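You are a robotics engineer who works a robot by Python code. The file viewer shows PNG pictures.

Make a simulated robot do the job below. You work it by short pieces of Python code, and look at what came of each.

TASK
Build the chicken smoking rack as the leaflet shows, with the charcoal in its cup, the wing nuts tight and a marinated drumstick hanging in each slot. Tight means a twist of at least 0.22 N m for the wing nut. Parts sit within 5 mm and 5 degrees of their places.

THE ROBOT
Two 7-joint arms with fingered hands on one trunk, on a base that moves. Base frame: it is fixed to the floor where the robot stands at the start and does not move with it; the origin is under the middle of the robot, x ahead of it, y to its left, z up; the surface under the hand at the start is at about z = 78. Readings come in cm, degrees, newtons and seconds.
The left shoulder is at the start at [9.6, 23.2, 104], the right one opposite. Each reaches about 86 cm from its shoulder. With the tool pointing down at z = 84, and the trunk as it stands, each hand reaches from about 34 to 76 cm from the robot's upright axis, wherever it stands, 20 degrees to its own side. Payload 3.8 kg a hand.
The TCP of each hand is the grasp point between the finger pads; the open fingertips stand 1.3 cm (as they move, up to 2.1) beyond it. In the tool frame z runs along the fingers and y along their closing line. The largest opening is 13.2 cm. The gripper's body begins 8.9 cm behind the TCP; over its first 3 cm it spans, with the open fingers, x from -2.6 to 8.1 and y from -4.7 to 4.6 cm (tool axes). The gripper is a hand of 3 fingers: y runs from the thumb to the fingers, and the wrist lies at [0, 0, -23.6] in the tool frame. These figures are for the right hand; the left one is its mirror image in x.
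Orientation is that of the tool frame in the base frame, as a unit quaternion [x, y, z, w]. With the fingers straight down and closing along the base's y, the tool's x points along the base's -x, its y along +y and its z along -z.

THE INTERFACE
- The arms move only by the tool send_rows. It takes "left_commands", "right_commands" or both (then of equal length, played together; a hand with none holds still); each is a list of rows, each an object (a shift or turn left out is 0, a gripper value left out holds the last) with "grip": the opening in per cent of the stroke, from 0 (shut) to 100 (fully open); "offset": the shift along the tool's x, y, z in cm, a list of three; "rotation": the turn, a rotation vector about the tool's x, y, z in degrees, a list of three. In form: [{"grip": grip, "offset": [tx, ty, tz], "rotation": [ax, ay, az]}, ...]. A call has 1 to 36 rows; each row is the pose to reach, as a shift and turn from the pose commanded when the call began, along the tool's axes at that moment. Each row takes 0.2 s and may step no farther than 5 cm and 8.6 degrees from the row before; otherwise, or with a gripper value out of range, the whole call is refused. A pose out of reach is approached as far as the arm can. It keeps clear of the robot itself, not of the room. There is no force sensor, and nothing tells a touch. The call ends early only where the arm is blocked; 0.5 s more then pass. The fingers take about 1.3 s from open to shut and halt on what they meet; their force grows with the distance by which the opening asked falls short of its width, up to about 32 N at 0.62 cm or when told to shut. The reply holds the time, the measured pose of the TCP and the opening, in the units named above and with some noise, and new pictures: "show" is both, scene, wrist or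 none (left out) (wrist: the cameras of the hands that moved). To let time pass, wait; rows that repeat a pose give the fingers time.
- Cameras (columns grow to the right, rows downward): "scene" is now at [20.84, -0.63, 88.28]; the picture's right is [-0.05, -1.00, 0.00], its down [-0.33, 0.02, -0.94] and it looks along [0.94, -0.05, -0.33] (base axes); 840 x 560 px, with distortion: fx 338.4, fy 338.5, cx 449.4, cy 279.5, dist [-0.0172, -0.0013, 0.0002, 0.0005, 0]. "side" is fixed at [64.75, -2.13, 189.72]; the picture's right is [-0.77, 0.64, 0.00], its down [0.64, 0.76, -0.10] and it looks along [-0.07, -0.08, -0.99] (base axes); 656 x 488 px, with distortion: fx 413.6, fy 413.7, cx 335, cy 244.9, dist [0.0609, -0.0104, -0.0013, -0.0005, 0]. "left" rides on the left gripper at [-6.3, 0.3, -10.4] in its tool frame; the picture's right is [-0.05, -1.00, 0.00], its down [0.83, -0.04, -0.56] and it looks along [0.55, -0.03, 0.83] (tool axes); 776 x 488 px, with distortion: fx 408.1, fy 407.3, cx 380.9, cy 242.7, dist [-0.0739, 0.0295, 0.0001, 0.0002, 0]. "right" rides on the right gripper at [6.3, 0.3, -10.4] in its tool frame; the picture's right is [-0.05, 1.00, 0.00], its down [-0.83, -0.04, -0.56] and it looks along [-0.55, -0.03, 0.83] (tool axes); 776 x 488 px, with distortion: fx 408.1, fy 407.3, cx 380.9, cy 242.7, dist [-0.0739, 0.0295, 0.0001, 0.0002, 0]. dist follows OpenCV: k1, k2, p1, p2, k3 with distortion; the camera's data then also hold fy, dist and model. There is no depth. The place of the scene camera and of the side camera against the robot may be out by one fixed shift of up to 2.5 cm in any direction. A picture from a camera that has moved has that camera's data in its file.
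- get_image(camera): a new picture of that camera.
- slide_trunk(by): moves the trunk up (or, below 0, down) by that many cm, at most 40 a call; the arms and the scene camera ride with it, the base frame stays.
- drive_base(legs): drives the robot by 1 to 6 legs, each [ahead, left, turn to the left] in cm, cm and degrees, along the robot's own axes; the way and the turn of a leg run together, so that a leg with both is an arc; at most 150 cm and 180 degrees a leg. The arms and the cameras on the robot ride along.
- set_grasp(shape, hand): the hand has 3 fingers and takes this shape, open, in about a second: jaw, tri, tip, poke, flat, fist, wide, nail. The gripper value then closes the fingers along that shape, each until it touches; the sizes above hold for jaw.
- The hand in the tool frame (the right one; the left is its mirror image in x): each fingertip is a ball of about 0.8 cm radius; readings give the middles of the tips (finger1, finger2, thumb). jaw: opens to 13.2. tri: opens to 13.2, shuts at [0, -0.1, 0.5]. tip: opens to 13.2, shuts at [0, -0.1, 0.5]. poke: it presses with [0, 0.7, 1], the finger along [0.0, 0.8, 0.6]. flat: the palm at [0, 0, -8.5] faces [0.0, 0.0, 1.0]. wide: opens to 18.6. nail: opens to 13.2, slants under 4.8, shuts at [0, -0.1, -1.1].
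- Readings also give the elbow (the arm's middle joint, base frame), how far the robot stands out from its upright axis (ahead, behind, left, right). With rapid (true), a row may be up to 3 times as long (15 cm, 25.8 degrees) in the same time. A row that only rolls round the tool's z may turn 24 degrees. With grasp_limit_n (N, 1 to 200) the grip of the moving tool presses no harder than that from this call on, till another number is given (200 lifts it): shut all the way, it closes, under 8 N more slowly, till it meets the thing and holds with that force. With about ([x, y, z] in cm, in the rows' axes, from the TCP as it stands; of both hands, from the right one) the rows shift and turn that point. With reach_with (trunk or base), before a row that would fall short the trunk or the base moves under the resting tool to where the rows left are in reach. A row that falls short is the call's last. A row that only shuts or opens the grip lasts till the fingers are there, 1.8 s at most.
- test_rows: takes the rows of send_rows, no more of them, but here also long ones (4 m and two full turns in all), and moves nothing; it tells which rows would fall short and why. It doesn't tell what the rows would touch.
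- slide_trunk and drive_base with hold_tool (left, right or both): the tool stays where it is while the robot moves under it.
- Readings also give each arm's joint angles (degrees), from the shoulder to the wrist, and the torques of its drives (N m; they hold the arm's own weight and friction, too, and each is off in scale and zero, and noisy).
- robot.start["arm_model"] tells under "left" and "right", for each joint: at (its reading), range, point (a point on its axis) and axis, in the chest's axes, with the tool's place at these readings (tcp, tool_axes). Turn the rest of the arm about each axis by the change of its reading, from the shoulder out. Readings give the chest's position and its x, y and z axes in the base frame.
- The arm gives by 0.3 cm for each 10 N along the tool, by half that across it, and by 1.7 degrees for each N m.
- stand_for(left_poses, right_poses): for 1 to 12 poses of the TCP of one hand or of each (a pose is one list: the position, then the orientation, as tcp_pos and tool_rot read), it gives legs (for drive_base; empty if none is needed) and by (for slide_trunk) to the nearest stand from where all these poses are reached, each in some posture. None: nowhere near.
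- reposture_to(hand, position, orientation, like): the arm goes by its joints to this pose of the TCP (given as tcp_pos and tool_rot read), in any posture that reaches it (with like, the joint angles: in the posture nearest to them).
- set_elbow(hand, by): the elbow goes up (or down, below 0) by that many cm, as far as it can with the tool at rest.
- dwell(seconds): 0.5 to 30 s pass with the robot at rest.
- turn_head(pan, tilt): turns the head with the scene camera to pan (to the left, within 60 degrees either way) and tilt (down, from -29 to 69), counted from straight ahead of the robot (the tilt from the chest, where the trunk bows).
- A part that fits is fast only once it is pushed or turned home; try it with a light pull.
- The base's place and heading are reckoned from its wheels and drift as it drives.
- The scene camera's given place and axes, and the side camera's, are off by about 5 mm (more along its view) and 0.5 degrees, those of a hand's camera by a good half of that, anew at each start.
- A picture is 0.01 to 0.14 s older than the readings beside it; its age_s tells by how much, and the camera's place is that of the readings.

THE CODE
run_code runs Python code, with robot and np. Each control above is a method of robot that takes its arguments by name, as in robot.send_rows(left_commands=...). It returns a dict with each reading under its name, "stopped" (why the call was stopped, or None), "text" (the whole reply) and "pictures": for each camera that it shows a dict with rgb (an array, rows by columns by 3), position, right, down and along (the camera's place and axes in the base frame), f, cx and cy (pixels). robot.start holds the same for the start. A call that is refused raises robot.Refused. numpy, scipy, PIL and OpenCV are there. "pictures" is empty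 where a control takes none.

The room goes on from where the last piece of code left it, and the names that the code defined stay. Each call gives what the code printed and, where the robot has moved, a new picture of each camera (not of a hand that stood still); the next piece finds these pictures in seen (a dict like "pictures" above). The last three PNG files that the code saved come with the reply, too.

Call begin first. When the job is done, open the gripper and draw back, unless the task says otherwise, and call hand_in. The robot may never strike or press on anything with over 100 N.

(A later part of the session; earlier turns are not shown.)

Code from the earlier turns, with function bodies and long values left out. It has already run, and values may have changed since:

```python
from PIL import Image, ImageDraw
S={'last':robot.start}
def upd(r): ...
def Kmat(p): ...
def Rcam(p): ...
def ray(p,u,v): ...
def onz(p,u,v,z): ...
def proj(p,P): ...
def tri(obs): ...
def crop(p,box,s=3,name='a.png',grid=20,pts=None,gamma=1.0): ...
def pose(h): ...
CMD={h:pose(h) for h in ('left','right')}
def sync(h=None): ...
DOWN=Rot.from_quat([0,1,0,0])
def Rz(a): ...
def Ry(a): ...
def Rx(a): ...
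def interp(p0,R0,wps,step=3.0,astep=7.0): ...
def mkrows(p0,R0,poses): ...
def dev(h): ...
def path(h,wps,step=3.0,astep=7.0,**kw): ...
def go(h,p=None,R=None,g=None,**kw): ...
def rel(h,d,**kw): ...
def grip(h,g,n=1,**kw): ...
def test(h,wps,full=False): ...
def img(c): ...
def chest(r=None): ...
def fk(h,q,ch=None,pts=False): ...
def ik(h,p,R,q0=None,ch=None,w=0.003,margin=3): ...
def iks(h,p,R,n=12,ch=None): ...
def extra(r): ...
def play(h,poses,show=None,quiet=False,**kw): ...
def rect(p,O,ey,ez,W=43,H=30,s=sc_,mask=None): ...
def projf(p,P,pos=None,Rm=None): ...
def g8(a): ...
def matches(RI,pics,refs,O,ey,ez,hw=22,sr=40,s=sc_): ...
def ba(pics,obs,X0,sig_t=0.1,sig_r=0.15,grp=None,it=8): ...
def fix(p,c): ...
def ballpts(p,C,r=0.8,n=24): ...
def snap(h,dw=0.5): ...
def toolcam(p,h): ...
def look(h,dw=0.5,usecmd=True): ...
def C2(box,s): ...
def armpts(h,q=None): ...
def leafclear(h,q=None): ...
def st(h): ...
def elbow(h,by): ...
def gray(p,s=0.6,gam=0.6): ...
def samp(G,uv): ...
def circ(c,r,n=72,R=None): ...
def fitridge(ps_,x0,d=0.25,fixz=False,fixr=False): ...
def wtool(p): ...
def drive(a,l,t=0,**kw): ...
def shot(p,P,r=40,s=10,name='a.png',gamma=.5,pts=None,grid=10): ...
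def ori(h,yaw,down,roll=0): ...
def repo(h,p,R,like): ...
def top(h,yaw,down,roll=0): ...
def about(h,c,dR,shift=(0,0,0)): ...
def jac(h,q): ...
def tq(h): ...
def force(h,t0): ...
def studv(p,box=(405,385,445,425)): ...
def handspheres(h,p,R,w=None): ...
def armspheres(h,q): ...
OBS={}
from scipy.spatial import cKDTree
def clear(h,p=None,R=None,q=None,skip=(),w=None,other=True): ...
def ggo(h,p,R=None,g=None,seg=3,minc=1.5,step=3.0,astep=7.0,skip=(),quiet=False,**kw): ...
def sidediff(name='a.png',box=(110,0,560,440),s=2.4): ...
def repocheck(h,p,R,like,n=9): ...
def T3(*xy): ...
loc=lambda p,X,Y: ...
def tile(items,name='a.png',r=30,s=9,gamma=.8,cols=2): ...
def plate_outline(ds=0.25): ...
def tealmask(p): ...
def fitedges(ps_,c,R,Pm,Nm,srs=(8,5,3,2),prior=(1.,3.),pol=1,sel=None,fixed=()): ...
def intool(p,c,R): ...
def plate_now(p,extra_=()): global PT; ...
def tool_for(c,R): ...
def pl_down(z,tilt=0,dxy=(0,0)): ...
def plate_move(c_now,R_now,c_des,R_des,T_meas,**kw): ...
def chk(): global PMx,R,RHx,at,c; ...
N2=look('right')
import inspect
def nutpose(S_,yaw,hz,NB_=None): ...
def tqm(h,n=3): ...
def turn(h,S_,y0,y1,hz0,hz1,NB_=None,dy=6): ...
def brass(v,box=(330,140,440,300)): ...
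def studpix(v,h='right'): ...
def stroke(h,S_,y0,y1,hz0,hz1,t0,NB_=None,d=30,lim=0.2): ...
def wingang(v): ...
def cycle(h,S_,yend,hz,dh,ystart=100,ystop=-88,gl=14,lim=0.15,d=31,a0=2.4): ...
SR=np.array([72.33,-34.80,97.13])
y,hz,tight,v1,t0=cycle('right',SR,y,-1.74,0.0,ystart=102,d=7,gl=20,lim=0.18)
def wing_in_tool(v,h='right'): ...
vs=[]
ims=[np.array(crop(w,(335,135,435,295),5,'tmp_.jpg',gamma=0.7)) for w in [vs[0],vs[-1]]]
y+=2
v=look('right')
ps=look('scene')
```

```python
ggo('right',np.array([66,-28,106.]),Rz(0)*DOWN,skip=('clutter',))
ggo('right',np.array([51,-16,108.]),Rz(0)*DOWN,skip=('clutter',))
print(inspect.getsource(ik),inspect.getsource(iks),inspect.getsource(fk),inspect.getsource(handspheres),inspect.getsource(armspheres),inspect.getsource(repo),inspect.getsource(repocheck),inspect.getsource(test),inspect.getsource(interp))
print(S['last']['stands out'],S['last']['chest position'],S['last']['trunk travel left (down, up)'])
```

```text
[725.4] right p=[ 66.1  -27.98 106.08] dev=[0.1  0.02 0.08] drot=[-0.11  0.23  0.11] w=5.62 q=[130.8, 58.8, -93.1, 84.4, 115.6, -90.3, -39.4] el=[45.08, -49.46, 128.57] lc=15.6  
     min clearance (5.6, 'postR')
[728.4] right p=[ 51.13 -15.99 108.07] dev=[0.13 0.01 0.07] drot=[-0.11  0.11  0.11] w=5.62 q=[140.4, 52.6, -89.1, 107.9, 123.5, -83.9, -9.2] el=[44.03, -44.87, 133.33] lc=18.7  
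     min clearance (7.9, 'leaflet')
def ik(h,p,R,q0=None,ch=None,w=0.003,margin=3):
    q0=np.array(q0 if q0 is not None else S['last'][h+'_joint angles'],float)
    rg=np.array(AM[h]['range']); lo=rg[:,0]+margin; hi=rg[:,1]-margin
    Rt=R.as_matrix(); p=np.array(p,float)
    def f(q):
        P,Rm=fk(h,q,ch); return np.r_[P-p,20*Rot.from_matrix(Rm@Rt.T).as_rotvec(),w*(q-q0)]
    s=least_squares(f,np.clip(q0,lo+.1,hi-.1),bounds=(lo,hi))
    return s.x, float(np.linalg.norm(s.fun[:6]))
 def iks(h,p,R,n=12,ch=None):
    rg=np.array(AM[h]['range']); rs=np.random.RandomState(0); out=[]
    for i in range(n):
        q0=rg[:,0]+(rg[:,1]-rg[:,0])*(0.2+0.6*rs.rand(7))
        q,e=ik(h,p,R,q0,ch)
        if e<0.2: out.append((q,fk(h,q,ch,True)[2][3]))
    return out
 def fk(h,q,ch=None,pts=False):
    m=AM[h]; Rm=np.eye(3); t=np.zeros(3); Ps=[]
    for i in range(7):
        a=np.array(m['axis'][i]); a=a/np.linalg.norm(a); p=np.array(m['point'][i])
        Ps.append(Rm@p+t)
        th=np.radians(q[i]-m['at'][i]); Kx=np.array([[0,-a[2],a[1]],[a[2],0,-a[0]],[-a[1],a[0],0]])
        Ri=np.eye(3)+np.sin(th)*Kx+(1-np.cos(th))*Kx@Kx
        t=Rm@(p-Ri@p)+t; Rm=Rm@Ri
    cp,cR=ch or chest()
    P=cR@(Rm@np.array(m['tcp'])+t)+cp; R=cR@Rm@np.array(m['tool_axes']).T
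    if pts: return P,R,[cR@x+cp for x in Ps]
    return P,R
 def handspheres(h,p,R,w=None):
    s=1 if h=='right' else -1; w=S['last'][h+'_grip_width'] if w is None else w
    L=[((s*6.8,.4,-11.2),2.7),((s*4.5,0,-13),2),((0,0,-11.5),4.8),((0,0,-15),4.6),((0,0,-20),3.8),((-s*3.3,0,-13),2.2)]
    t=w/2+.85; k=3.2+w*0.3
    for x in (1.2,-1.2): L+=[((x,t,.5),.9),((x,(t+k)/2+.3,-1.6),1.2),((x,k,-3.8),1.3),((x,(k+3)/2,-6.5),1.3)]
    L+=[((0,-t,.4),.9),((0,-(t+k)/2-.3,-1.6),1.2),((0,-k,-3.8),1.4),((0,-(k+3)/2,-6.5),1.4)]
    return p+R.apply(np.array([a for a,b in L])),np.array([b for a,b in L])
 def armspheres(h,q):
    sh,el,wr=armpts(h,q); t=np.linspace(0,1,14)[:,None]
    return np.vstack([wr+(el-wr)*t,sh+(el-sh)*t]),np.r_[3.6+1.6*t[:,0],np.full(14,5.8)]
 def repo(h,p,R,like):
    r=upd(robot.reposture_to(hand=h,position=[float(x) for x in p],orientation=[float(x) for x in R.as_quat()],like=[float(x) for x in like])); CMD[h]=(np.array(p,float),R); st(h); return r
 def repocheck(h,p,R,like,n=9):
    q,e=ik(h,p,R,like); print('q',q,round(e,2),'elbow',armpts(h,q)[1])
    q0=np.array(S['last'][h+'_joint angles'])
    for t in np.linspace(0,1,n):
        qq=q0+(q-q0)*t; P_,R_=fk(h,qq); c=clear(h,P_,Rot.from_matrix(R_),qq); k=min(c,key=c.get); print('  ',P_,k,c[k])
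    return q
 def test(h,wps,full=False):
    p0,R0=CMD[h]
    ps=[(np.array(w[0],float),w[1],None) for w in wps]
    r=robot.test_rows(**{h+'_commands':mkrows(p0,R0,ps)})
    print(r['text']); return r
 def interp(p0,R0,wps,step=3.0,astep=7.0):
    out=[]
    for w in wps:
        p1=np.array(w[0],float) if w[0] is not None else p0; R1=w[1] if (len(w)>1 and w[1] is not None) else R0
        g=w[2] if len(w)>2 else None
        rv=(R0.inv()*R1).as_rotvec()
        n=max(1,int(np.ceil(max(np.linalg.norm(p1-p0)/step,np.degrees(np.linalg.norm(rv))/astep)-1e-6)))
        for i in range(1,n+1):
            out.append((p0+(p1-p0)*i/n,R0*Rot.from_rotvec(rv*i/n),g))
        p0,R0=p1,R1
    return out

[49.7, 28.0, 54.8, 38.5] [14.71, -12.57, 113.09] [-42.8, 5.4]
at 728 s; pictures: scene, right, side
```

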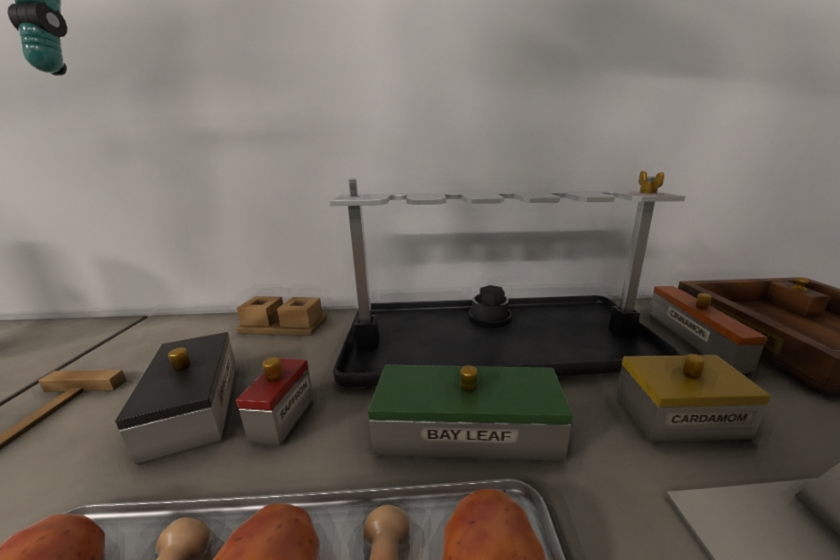

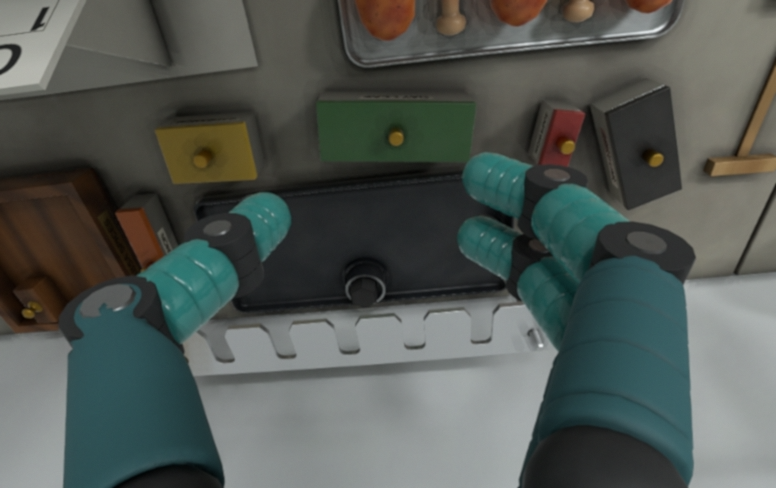

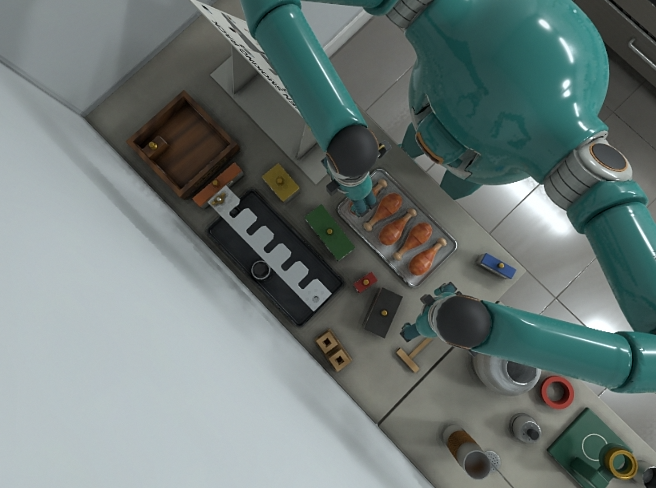

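```python
drive(-17,0)
ggo('right',np.array([28,-30,108.]),Rz(0)*DOWN,g=20)
ggo('right',np.array([18,-48,100.]),Rz(-20)*DOWN)
ggo('right',np.array([8,-56,92.]),Rz(-30)*DOWN)
print(S['last']['stands out'])
cp,cR=chest()
N2=np.array([41.63,-24.36,79.26]); SL=np.array([69.95,-3.9,97.13])
for bx in [0,5,9,13,17]:
    ch=(cp+[bx,0,0],cR)
    R=Rx(-10)*Rz(104)*DOWN
    q,e=ik('left',N2+[0,0,0.3],R,None,ch); print(bx,'nut',q.round(),round(e,2),fk('left',q,ch,True)[2][3].round())
    for yaw in [270,180,90]:
        q,e=ik('left',SL,Rz(yaw)*DOWN,np.r_[S['last']['left_joint angles'][:6],yaw-20],ch); print('    stud',yaw,q.round(),round(e,2))
```

```text
base [-4.27, -12.55, -0.4] None {}
[732.9] right p=[ 27.95 -29.88 108.02] dev=[-0.05  0.12  0.02] drot=[-0.    0.   -0.11] w=2.59 q=[138.8, 81.1, -86.3, 130.6, 124.8, -88.0, -13.2] el=[18.56, -58.51, 131.22] lc=28.8  
     min clearance (14.2, 'leaflet')
[739.2] right p=[ 18.04 -47.87 100.14] dev=[0.04 0.13 0.14] drot=[ 0.23 -0.04 -0.15] w=2.59 q=[-50.3, 92.1, 88.5, 143.8, 113.7, -93.3, -22.4] el=[-4.2, -68.06, 120.68] lc=31.7  
     min clearance (17.0, 'leaflet')
[739.5] right p=[ 18.03 -47.88 100.14] dev=[5.03 4.12 4.14] drot=[ 0.22 -0.05  4.85] w=2.59 q=[-50.3, 92.1, 88.5, 143.8, 113.7, -93.3, -22.3] el=[-4.2, -68.06, 120.68] lc=31.7  {'right hand out of reach, approached as far as the arm can': 'row 1 (row 1: joint 4 at its end (1 is at the shoulder); short by 2.6 cm and 2.0 degrees)'}
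Traceback (most recent call last):
  File "code119", line 4, in <module>
    ggo('right',np.array([8,-56,92.]),Rz(-30)*DOWN)
    ~~~^^^^^^^^^^^^^^^^^^^^^^^^^^^^^^^^^^^^^^^^^^^^
  File "code67", line 38, in ggo
    r=play(h,ch,quiet=True,**kw)
  File "code8", line 14, in play
    st(h); sync(h); raise RuntimeError('stopped: '+str(r['stopped'])+str(ex))
                    ^^^^^^^^^^^^^^^^^^^^^^^^^^^^^^^^^^^^^^^^^^^^^^^^^^^^^^^^^
RuntimeError: stopped: None{'right hand out of reach, approached as far as the arm can': 'row 1 (row 1: joint 4 at its end (1 is at the shoulder); short by 2.6 cm and 2.0 degrees)'}
at 740 s; pictures: scene, right, left, side
```

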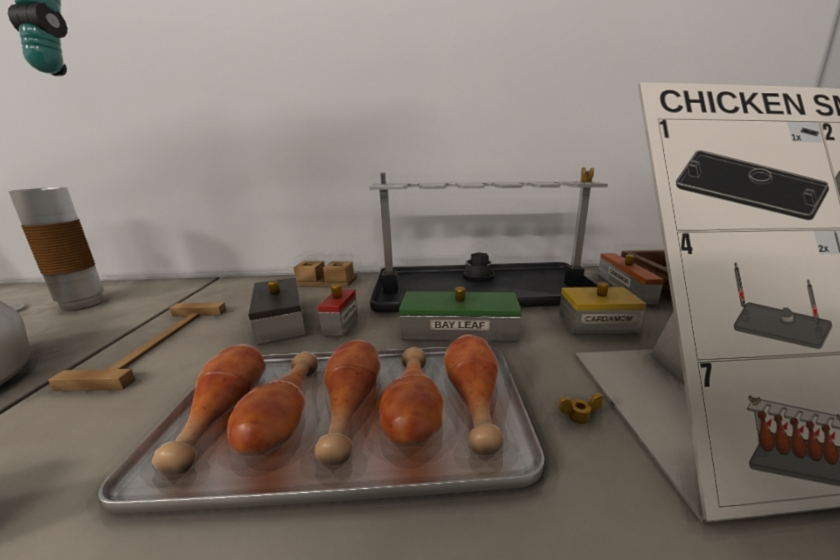

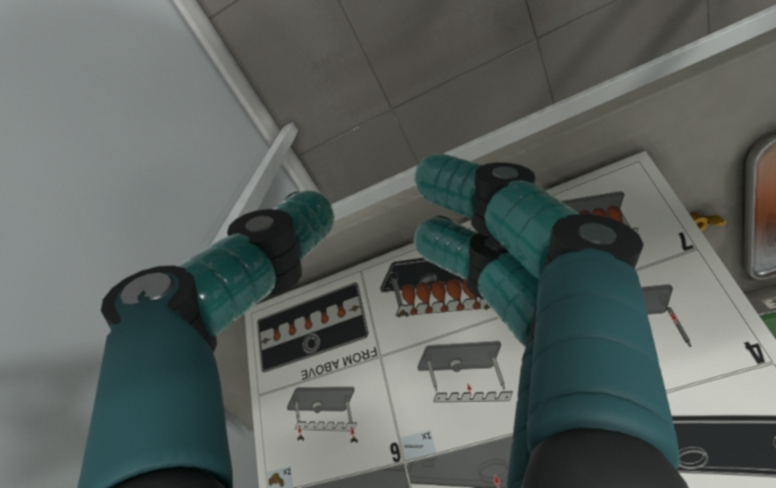

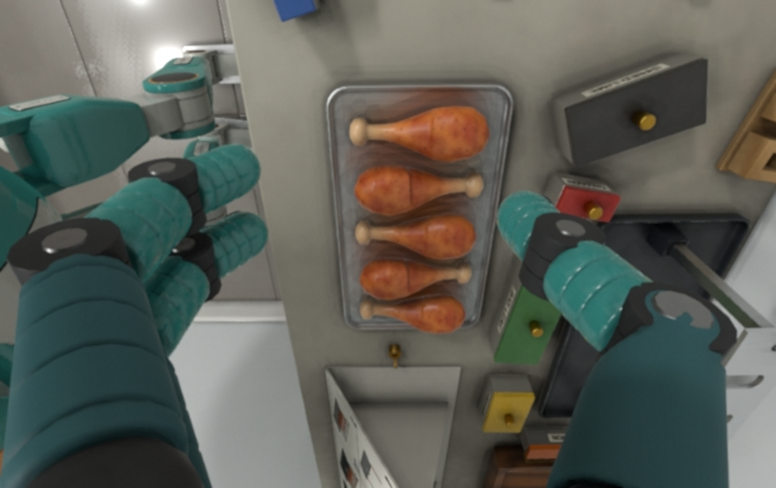

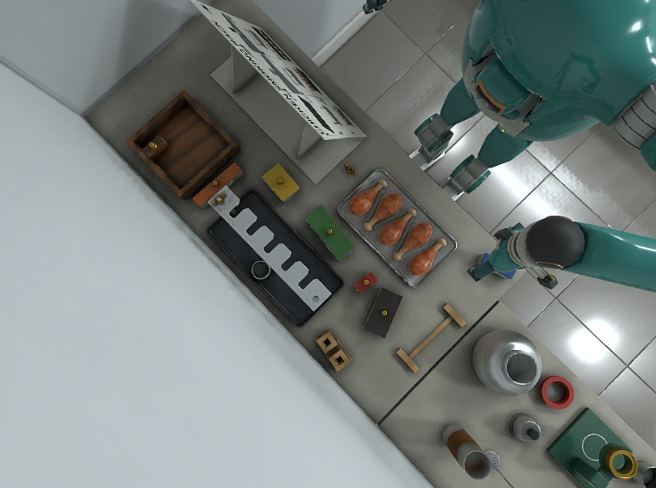

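```python
st('right'); st('left'); print(S['last']['stands out'])
cp,cR=chest()
N2=np.array([41.63,-24.36,79.26]); SL=np.array([69.95,-3.9,97.13])
print((Rx(-10)*DOWN).apply([0,0,-10]))
for bx in [0,5,9,13]:
    ch=(cp+[bx,0,0],cR)
    R=Rx(-10)*Rz(104)*DOWN
    q,e=ik('left',N2+[0,0,0.3],R,None,ch); print(bx,'nut',q.round(),round(e,2),fk('left',q,ch,True)[2][3].round())
    for yaw in [225,180,90,0]:
        q,e=ik('left',SL,Rz(yaw)*DOWN,np.r_[S['last']['left_joint angles'][:6],min(yaw-20,160)],ch); print('    stud',yaw,q.round(),round(e,2))
```

```text
[739.5] right p=[ 18.03 -47.88 100.14] dev=[0. 0. 0.] drot=[0. 0. 0.] w=2.59 q=[-50.3, 92.1, 88.5, 143.8, 113.7, -93.3, -22.3] el=[-4.2, -68.06, 120.68] lc=31.7  {'right hand out of reach, approached as far as the arm can': 'row 1 (row 1: joint 4 at its end (1 is at the shoulder); short by 2.6 cm and 2.0 degrees)'}
[739.5] left p=[ 38.01  11.96 105.79] dev=[-0.12  0.05 -0.05] drot=[-0.08  0.08  0.  ] w=7.29 q=[137.6, 84.3, -99.9, 114.7, -63.3, 87.5, 54.8] el=[18.55, 34.8, 129.44] lc=43.3  {'right hand out of reach, approached as far as the arm can': 'row 1 (row 1: joint 4 at its end (1 is at the shoulder); short by 2.6 cm and 2.0 degrees)'}
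[49.7, 28.0, 54.8, 63.1]
[0.   1.74 9.85]
0 nut [ 114.   20. -102.   79.  -78.   54.   93.] 0.0 [ 34.   6. 116.]
    stud 225 [117.  18. -97.  11. -67.  83. 153.] 4.66
    stud 180 [117.  18. -96.  11. -68.  83. 108.] 4.66
    stud 90 [117.  18. -96.  11. -68.  83.  18.] 4.67
    stud 0 [117.  18. -96.  11. -68.  83. -72.] 4.67
5 nut [ 114.   21. -101.   90.  -85.   53.  106.] 0.0 [ 39.   7. 116.]
    stud 225 [118.  17. -98.  11. -65.  90. 154.] 1.52
    stud 180 [118.  17. -97.  11. -66.  90. 109.] 1.52
    stud 90 [118.  17. -97.  11. -66.  90.  19.] 1.53
    stud 0 [118.  17. -97.  11. -66.  90. -71.] 1.53
9 nut [113.  22. -99.  98. -92.  55. 115.] 0.0 [ 43.   7. 115.]
    stud 225 [ 121.   28. -101.   36.  -62.   87.  166.] 0.01
    stud 180 [120.  28. -98.  36. -65.  87. 121.] 0.01
    stud 90 [120.  28. -98.  36. -65.  88.  31.] 0.01
    stud 0 [120.  28. -98.  36. -65.  88. -59.] 0.01
13 nut [111.  21. -96. 105. -98.  59. 124.] 0.0 [ 47.   7. 114.]
    stud 225 [ 135.   33. -127.   58.  -40.   71.  169.] 0.01
    stud 180 [122.  38. -98.  59. -66.  83. 133.] 0.01
    stud 90 [122.  38. -98.  59. -66.  83.  43.] 0.01
    stud 0 [122.  38. -98.  59. -66.  83. -47.] 0.01
at 740 s; pictures: none, as the robot has not moved
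```

```python
R2=Rx(-10)*Rz(104)*DOWN
ggo('left',np.array([41,-5,98.]),Rz(100)*DOWN,g=30)
ggo('left',np.array([41.6,-15,90.]),R2,skip=('clutter',)); w1=look('left',1.0)
ggo('left',np.array([41.6,-21.5,86.]),R2,skip=('clutter',)); w2=look('left',1.0)
at=tile([(w1,N2),(w2,N2)],'a.png',r=50,s=5)
print(clear('left'))
print(S['last']['left_elbow'])
```

```text
[742.6] left p=[40.83 -4.9  98.05] dev=[-0.17  0.1   0.05] drot=[ 0.16  0.01 -0.02] w=4.0 q=[132.7, 54.1, -101.1, 105.7, -65.8, 73.1, 81.9] el=[29.59, 21.41, 129.1] lc=24.5  
     min clearance (13.2, 'clutter')
[744.7] left p=[ 41.35 -15.07  90.05] dev=[-0.25 -0.07  0.05] drot=[-0.14  0.06  0.02] w=4.0 q=[123.6, 41.4, -100.2, 99.4, -71.7, 58.1, 91.6] el=[32.87, 15.92, 123.8] lc=15.3  
     min clearance (10.4, 'leaflet')
[746.8] left p=[ 41.29 -21.43  86.06] dev=[-0.31  0.07  0.06] drot=[-0.14  0.06  0.02] w=4.0 q=[121.6, 28.7, -101.6, 89.3, -72.5, 55.3, 93.9] el=[34.38, 9.42, 120.87] lc=8.2  
     min clearance (3.7, 'leaflet')
{'leaflet': 3.9, 'wall': 35.5, 'jug': 30.3, 'tumbler': 42.6, 'clutter': 4.5, 'postR': 29.2, 'postL': 27.8, 'plate': 21.8, 'other': 27.2}
[34.38, 9.42, 120.87]
at 748 s; pictures: scene, left, side, a.png
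```

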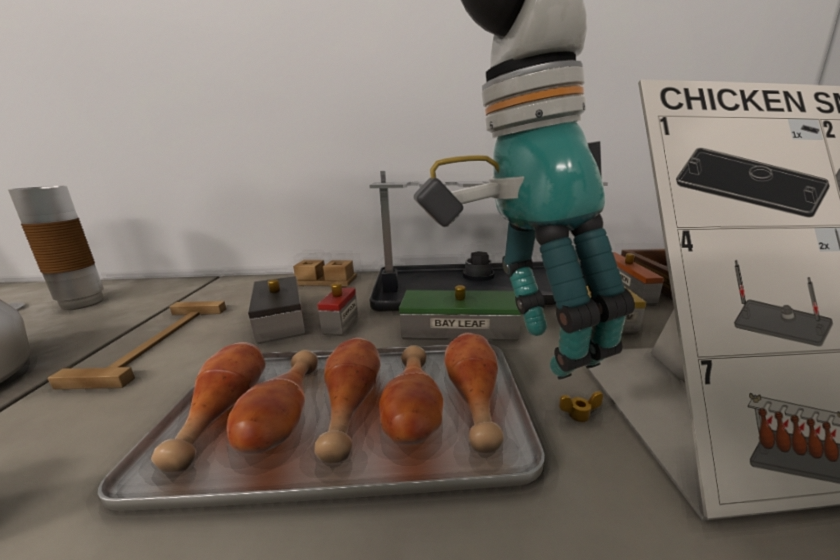

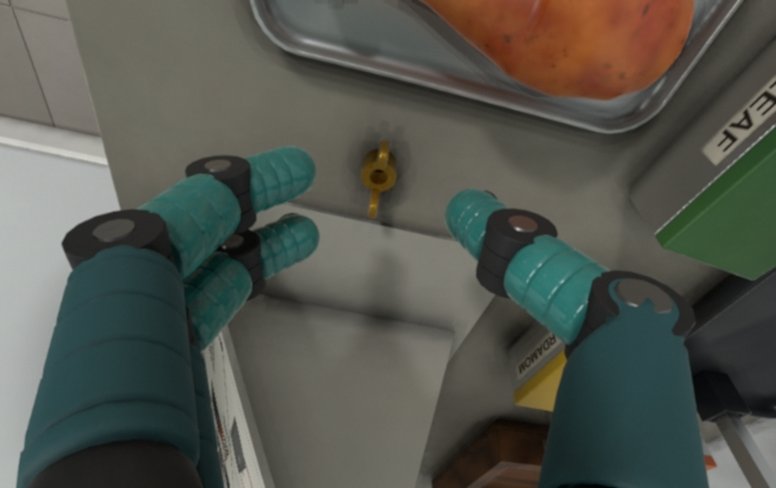

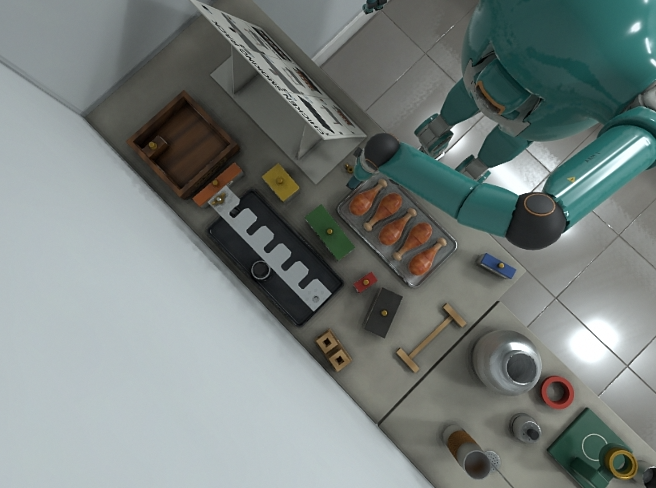

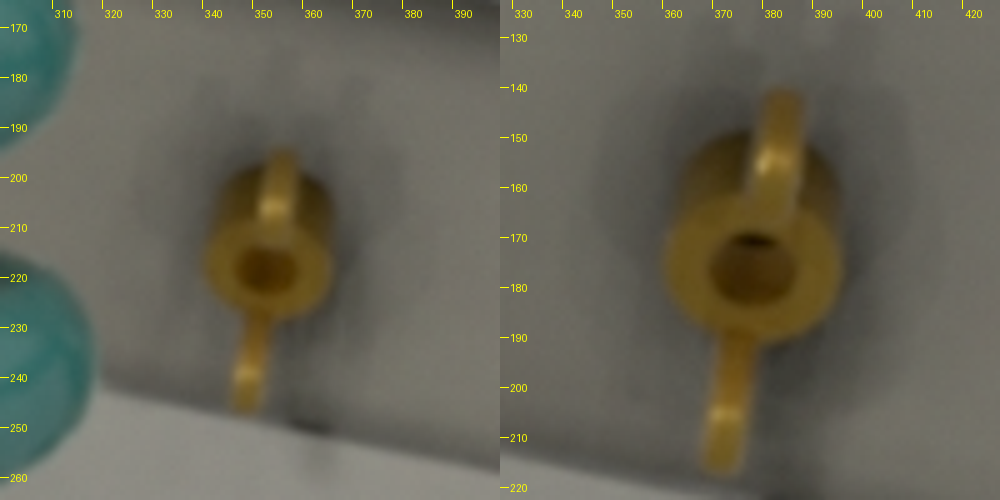

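```python
o=[at(267,270),at(753,270)]; print(tri(o),[onz(*a,79.25).round(2) for a in o])
for a,b in [(at(274,208),at(246,373)),(at(775,160),at(725,413))]:
    A=onz(*a,80.15);B=onz(*b,80.15); print(A,B,(A+B)/2,np.degrees(np.arctan2(*(A-B)[1::-1])))
ps=look('scene')
L=OBS['leaflet']; print(L.shape)
crop(ps,(400,0,840,560),2,'a.png',pts=projf(ps,L[L[:,1]>-31]))
crop(w2,(0,100,776,488),1.3,'b.png',pts=projf(w2,L[L[:,1]>-31]))
```

```text
(array([ 41.81, -24.82,  78.87]), [0.07, 0.07]) [array([ 41.84, -24.52,  79.25]), array([ 41.69, -24.54,  79.25])]
[ 41.58 -22.77  80.15] [ 41.91 -25.57  80.15] [ 41.74 -24.17  80.15] 96.83751433065925
[ 41.42 -22.79  80.15] [ 41.78 -25.61  80.15] [ 41.6  -24.2   80.15] 97.2402231643594
(616, 3)
at 748 s; pictures: scene, side, a.png, b.png
```

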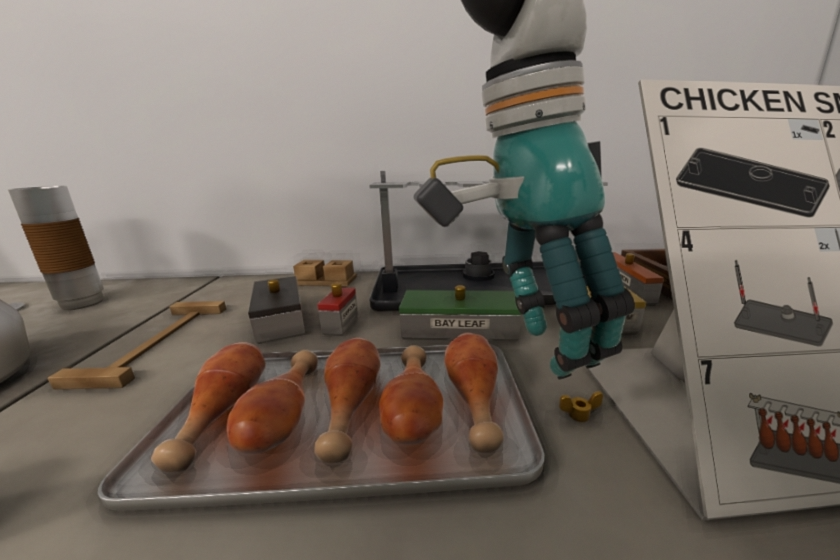

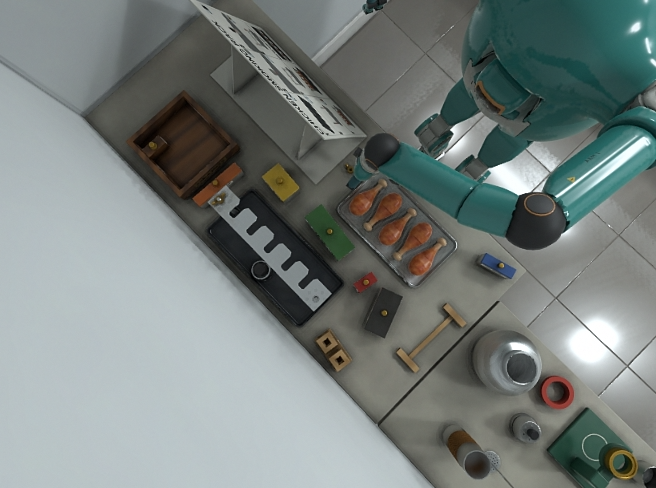

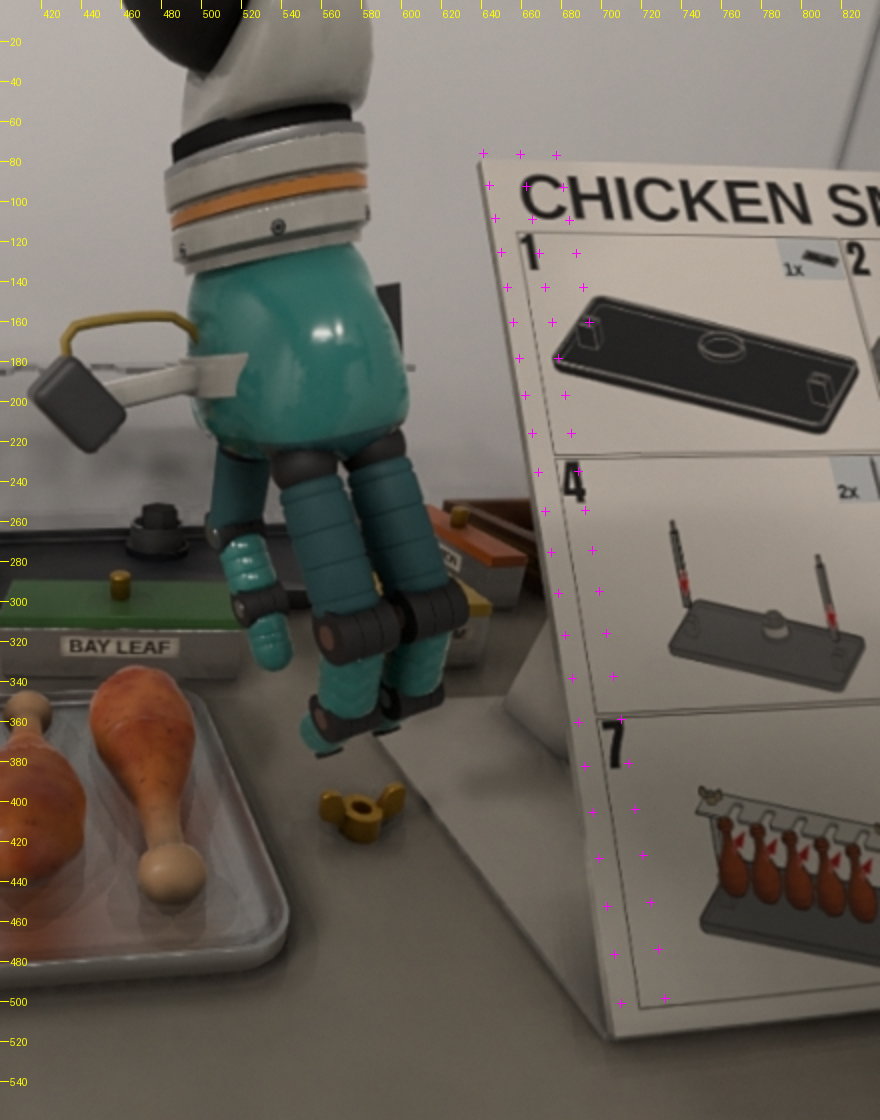

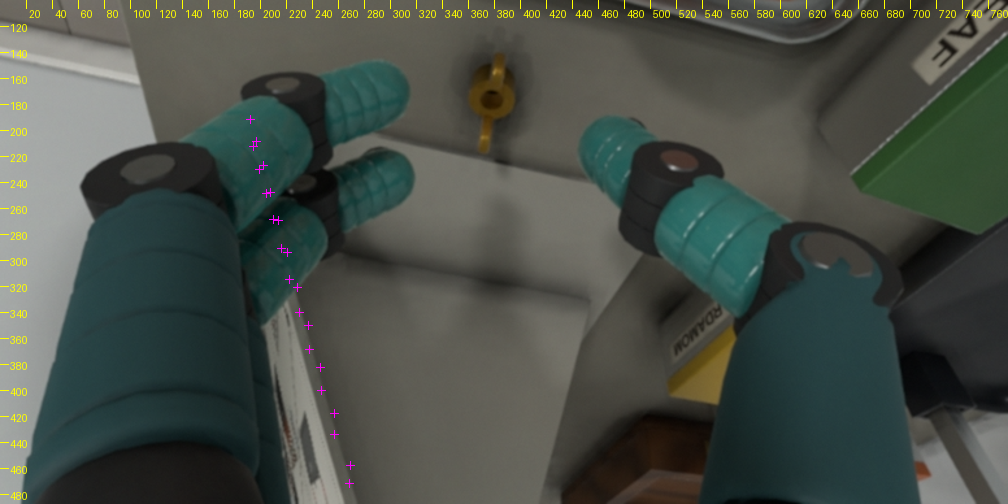

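```python
N2=np.array([41.72,-24.5,78.05])
def g2(t,hc): 
    R=Rz(97)*Ry(t)*DOWN; return N2+[0,0,hc]-R.apply([0,0.29,0.5]),R
for t in [6,8,10,12]:
    P,R=g2(t,1.1); q,e=ik('left',P,R); C,r=handspheres('left',P,R,3.6); d=cKDTree(OBS['leaflet']).query(C)[0]-r; print(t,clear('left',P,R,q)['leaflet'],d[:6].round(1))
P,R=g2(10,4.0); P=g2(10,1.1)[0]+R.apply([0,0,-3])
ggo('left',P,R,g=27,skip=('clutter',),minc=1.0,step=1.5)
w3=look('left',1.0); ps=look('scene')
crop(ps,(440,0,760,480),2,'a.png')
at=tile([(w3,N2+[0,0,1.2])],'b.png',r=70,s=5,cols=1)
```

```text
6 0.0 [9.1 7.6 0.5 0.7 2.4 0. ]
8 0.4 [9.5 8.1 0.9 1.2 3.  0.4]
10 0.8 [9.9 8.5 1.3 1.8 3.7 0.8]
12 1.3 [10.2  9.   1.7  2.3  4.4  1.3]
[749.4] left p=[ 41.58 -23.84  82.68] dev=[-0.35  0.02  0.08] drot=[ 0.07  0.13 -0.01] w=3.53 q=[118.8, 22.8, -102.5, 83.8, -75.8, 53.9, 88.2] el=[34.35, 6.44, 118.13] lc=5.5  
     min clearance (1.1, 'leaflet')
at 751 s; pictures: scene, left, side, a.png, b.png
```

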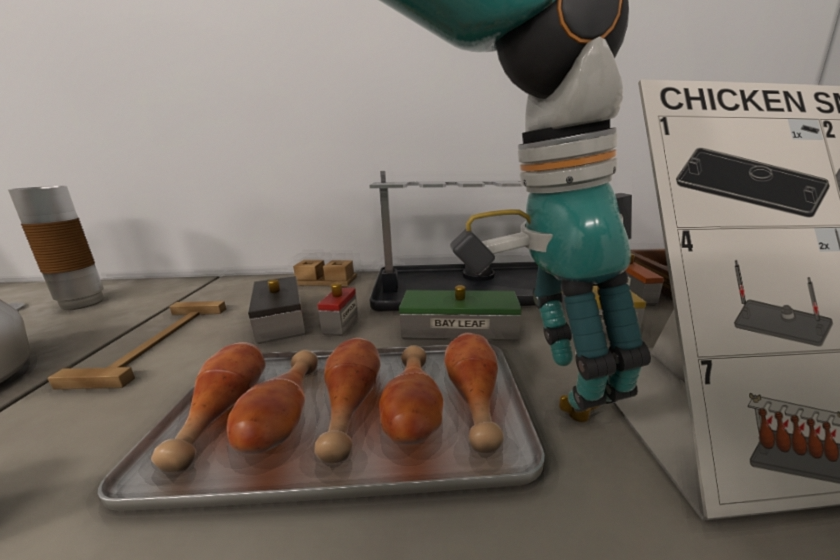

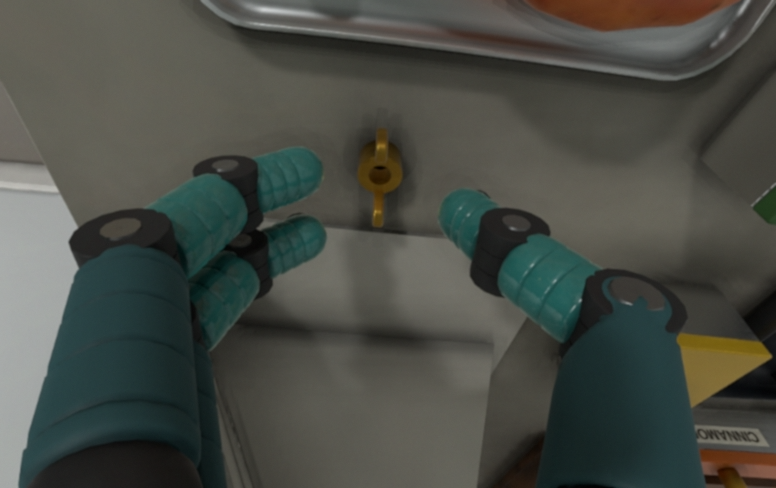

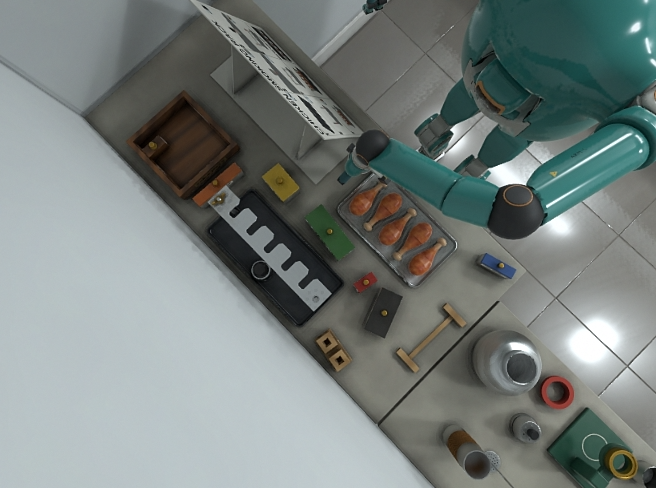

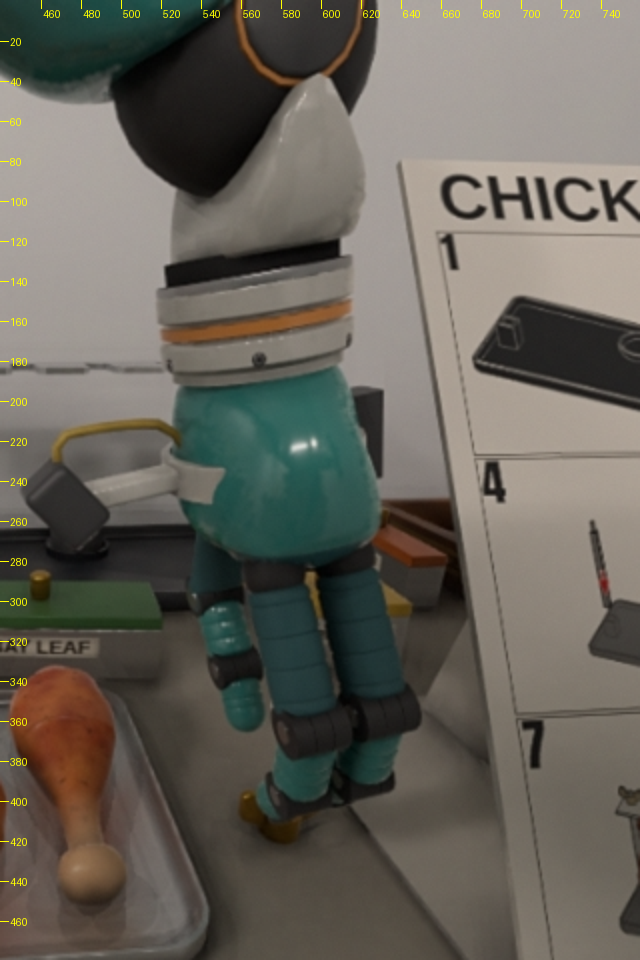

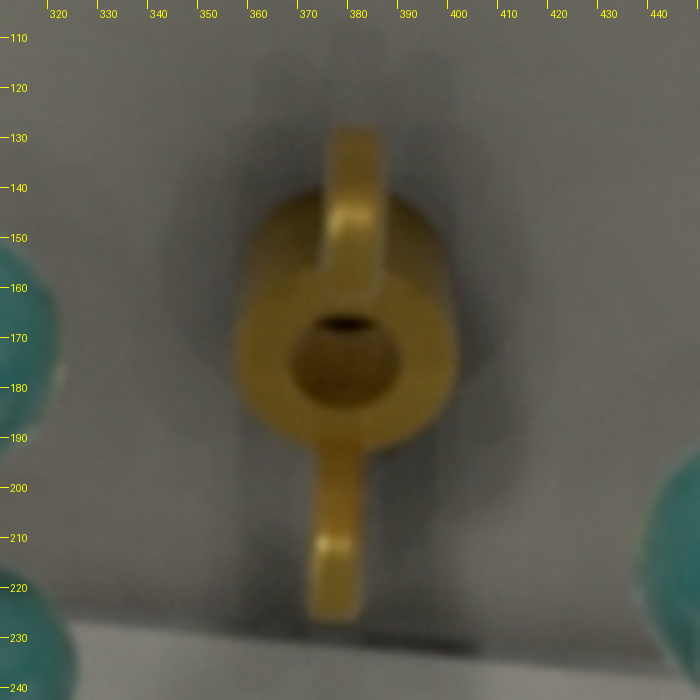

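```python
X=onz(*at(346,361),79.25); print(X,w3['tool'][0],w3['tool'][1].inv().apply(X-w3['tool'][0]))
N2=np.array([X[0],X[1],78.05])
bias=np.array([0.32,0,-0.07])
P,R=g2(10,1.1); P=P+bias
go('left',P+R.apply([0,0,-1]),R,step=1); t0=tqm('left',2)
for dz in [0.4,0.2,0.05]:
    go('left',P+[0,0,dz],R); tqm('left',1); print(force('left',t0).round(1))
w4=look('left',1.0); ps=look('scene')
print(w4['tool'][0],w4['tips'])
crop(ps,(540,340,660,450),7,'a.png')
crop(w4,(260,110,500,330),4,'b.png',gamma=0.8)
```

```text
[ 41.67 -24.56  79.25] [ 41.59 -23.84  82.72] [0.11 0.   3.55]
[751.9] left p=[ 42.01 -24.16  80.54] dev=[-0.24  0.1  -0.02] drot=[0.07 0.14 0.15] w=3.55 q=[116.7, 20.8, -103.2, 80.8, -76.7, 52.9, 87.2] el=[34.11, 5.7, 117.09] lc=5.0  
[753.5] left p=[ 42.14 -24.38  79.99] dev=[-0.13  0.05  0.02] drot=[0.07 0.14 0.15] w=3.55 q=[116.2, 20.2, -103.4, 80.1, -76.9, 52.6, 87.3] el=[34.36, 5.79, 116.65] lc=4.9  
[-0.3 -0.8 -1. ]
[754.4] left p=[ 42.18 -24.43  79.97] dev=[-0.09  0.    0.2 ] drot=[0.07 0.14 0.15] w=3.55 q=[116.0, 20.0, -103.5, 79.9, -77.1, 52.5, 87.2] el=[34.41, 5.34, 116.39] lc=5.0  
[-0.3 -0.7 -0.5]
[755.3] left p=[ 42.19 -24.29  79.76] dev=[-0.08  0.14  0.14] drot=[0.07 0.14 0.15] w=3.55 q=[115.9, 20.0, -103.5, 79.9, -77.1, 52.4, 87.2] el=[34.41, 5.34, 116.39] lc=5.0  
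[-0.1 -0.7 -1.2]
[ 42.14 -24.43  79.72] [[-1.21  2.64  0.54]
 [ 1.17  2.49  0.45]
 [ 0.02 -2.69  0.36]]
at 757 s; pictures: scene, left, side, a.png, b.png
```

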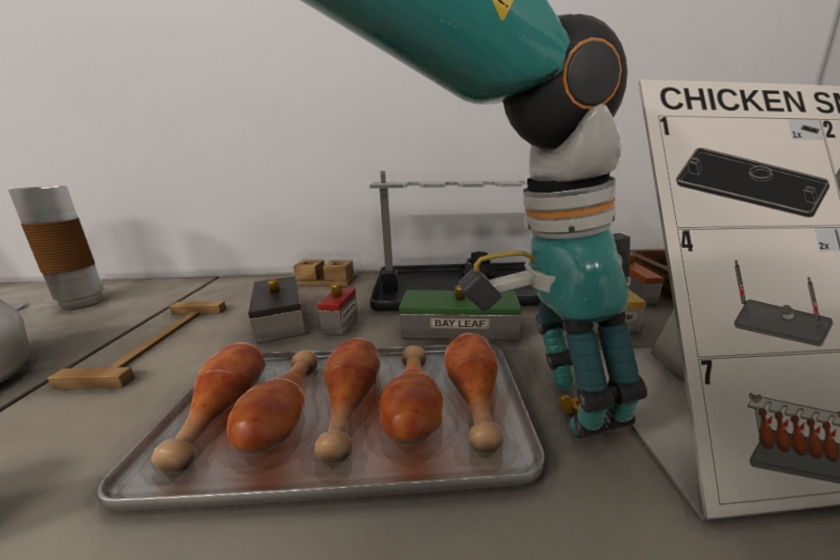

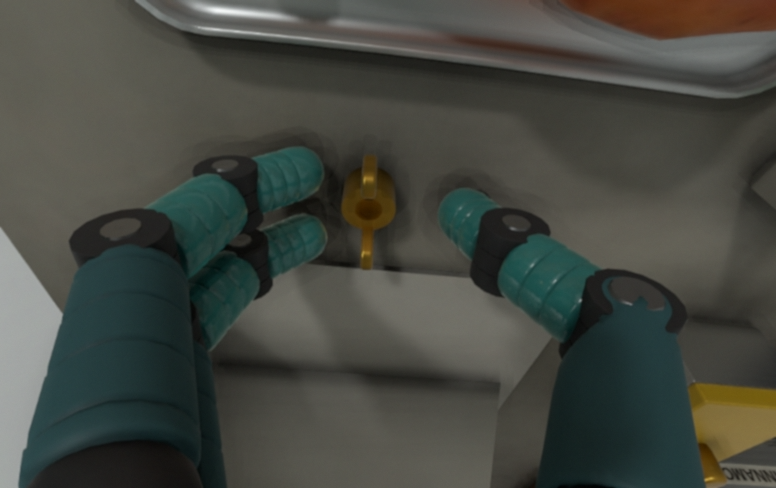

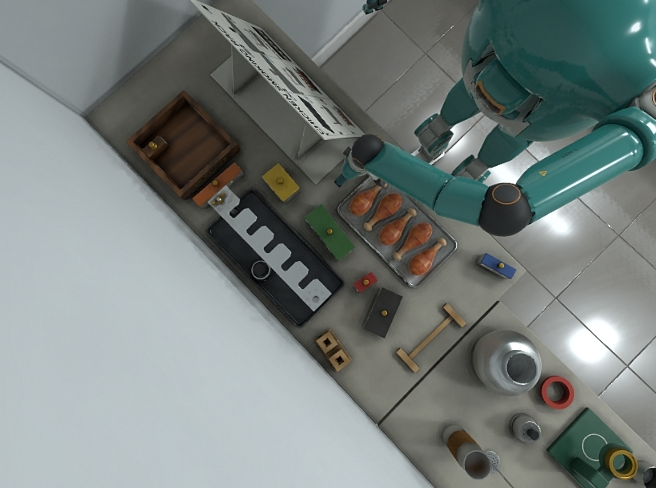

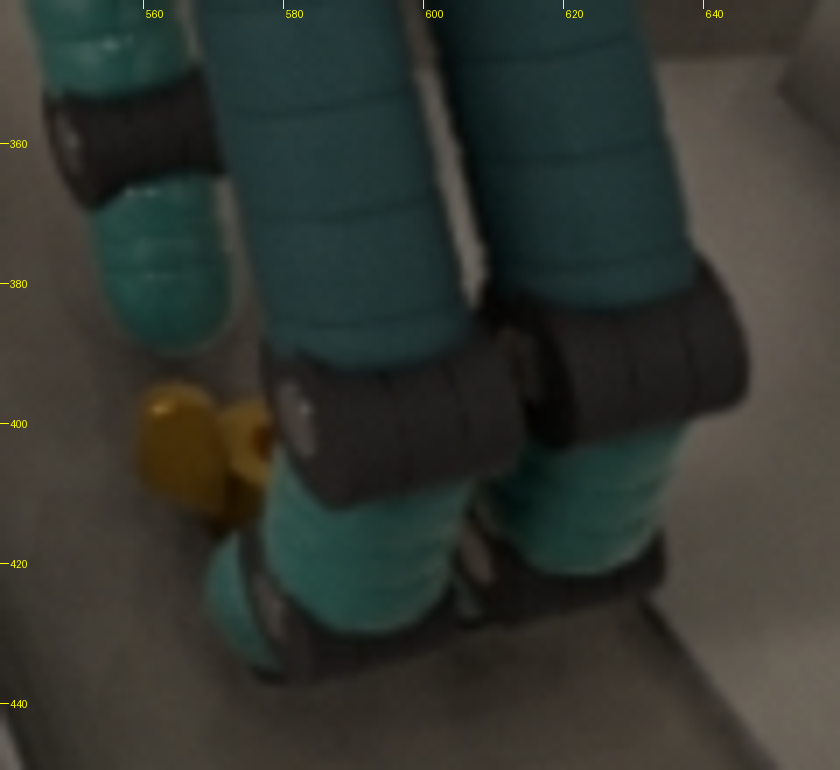

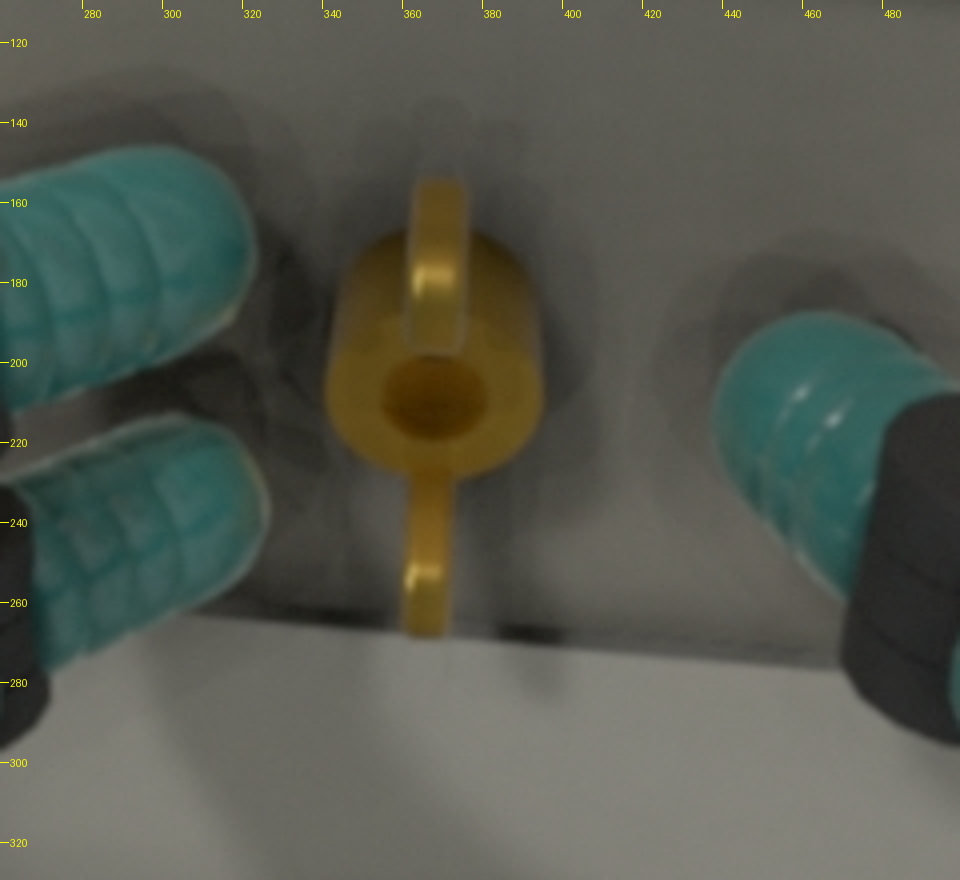

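```python
X=onz(w4,367.8,208.8,79.25); print(X,w4['tool'][1].inv().apply(X-w4['tool'][0]))
rel('left',[-0.15,0,-0.1]); tqm('left',1); print(force('left',t0).round(1))
grip('left',0,grasp_limit_n=6); grip('left',0,n=2)
w5=look('left')
grip('left',0,n=2,grasp_limit_n=9)
go('left',CMD['left'][0]+[0,0.4,1.5],step=0.5)
w6=look('left')
ims=[np.array(crop(w,(315,135,435,295),4,'tmp_.jpg',gamma=0.7)) for w in [w5,w6]]
Image.fromarray(np.hstack(ims)).save('a.png'); print(w6['tips'])
```

```text
[ 41.76 -24.47  79.25] [-0.1   0.38  0.46]
[757.9] left p=[ 41.86 -24.33  79.73] dev=[-0.26  0.1   0.21] drot=[0.07 0.14 0.15] w=3.55 q=[115.9, 19.8, -103.6, 79.9, -77.2, 52.4, 87.4] el=[34.25, 5.59, 116.12] lc=5.0  
[-0.3 -1.7 -3.1]
[760.3] left p=[ 41.82 -24.37  79.75] dev=[-0.3   0.06  0.23] drot=[0.07 0.14 0.15] w=0.71 q=[115.9, 19.8, -103.6, 79.9, -77.2, 52.4, 87.4] el=[34.25, 5.59, 116.12] lc=5.0  
[760.9] left p=[ 41.84 -24.36  79.72] dev=[-0.28  0.07  0.2 ] drot=[0.07 0.14 0.15] w=0.77 q=[115.9, 19.8, -103.6, 79.9, -77.2, 52.4, 87.5] el=[34.25, 5.59, 116.12] lc=5.0  
[762.1] left p=[ 41.83 -24.36  79.74] dev=[-0.29  0.07  0.22] drot=[0.07 0.14 0.15] w=0.77 q=[115.9, 19.8, -103.6, 79.9, -77.2, 52.4, 87.4] el=[34.25, 5.59, 116.12] lc=5.0  
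[763.4] left p=[ 42.   -24.05  81.21] dev=[-0.12 -0.02  0.19] drot=[-0.    0.06  0.16] w=0.78 q=[117.2, 21.5, -102.9, 82.0, -76.7, 53.1, 87.8] el=[34.53, 6.17, 117.13] lc=5.2  
[[-1.24  1.29  0.46]
 [ 1.13  1.02  0.52]
 [ 0.02 -1.11  0.44]]
at 764 s; pictures: scene, left, side, a.png
```

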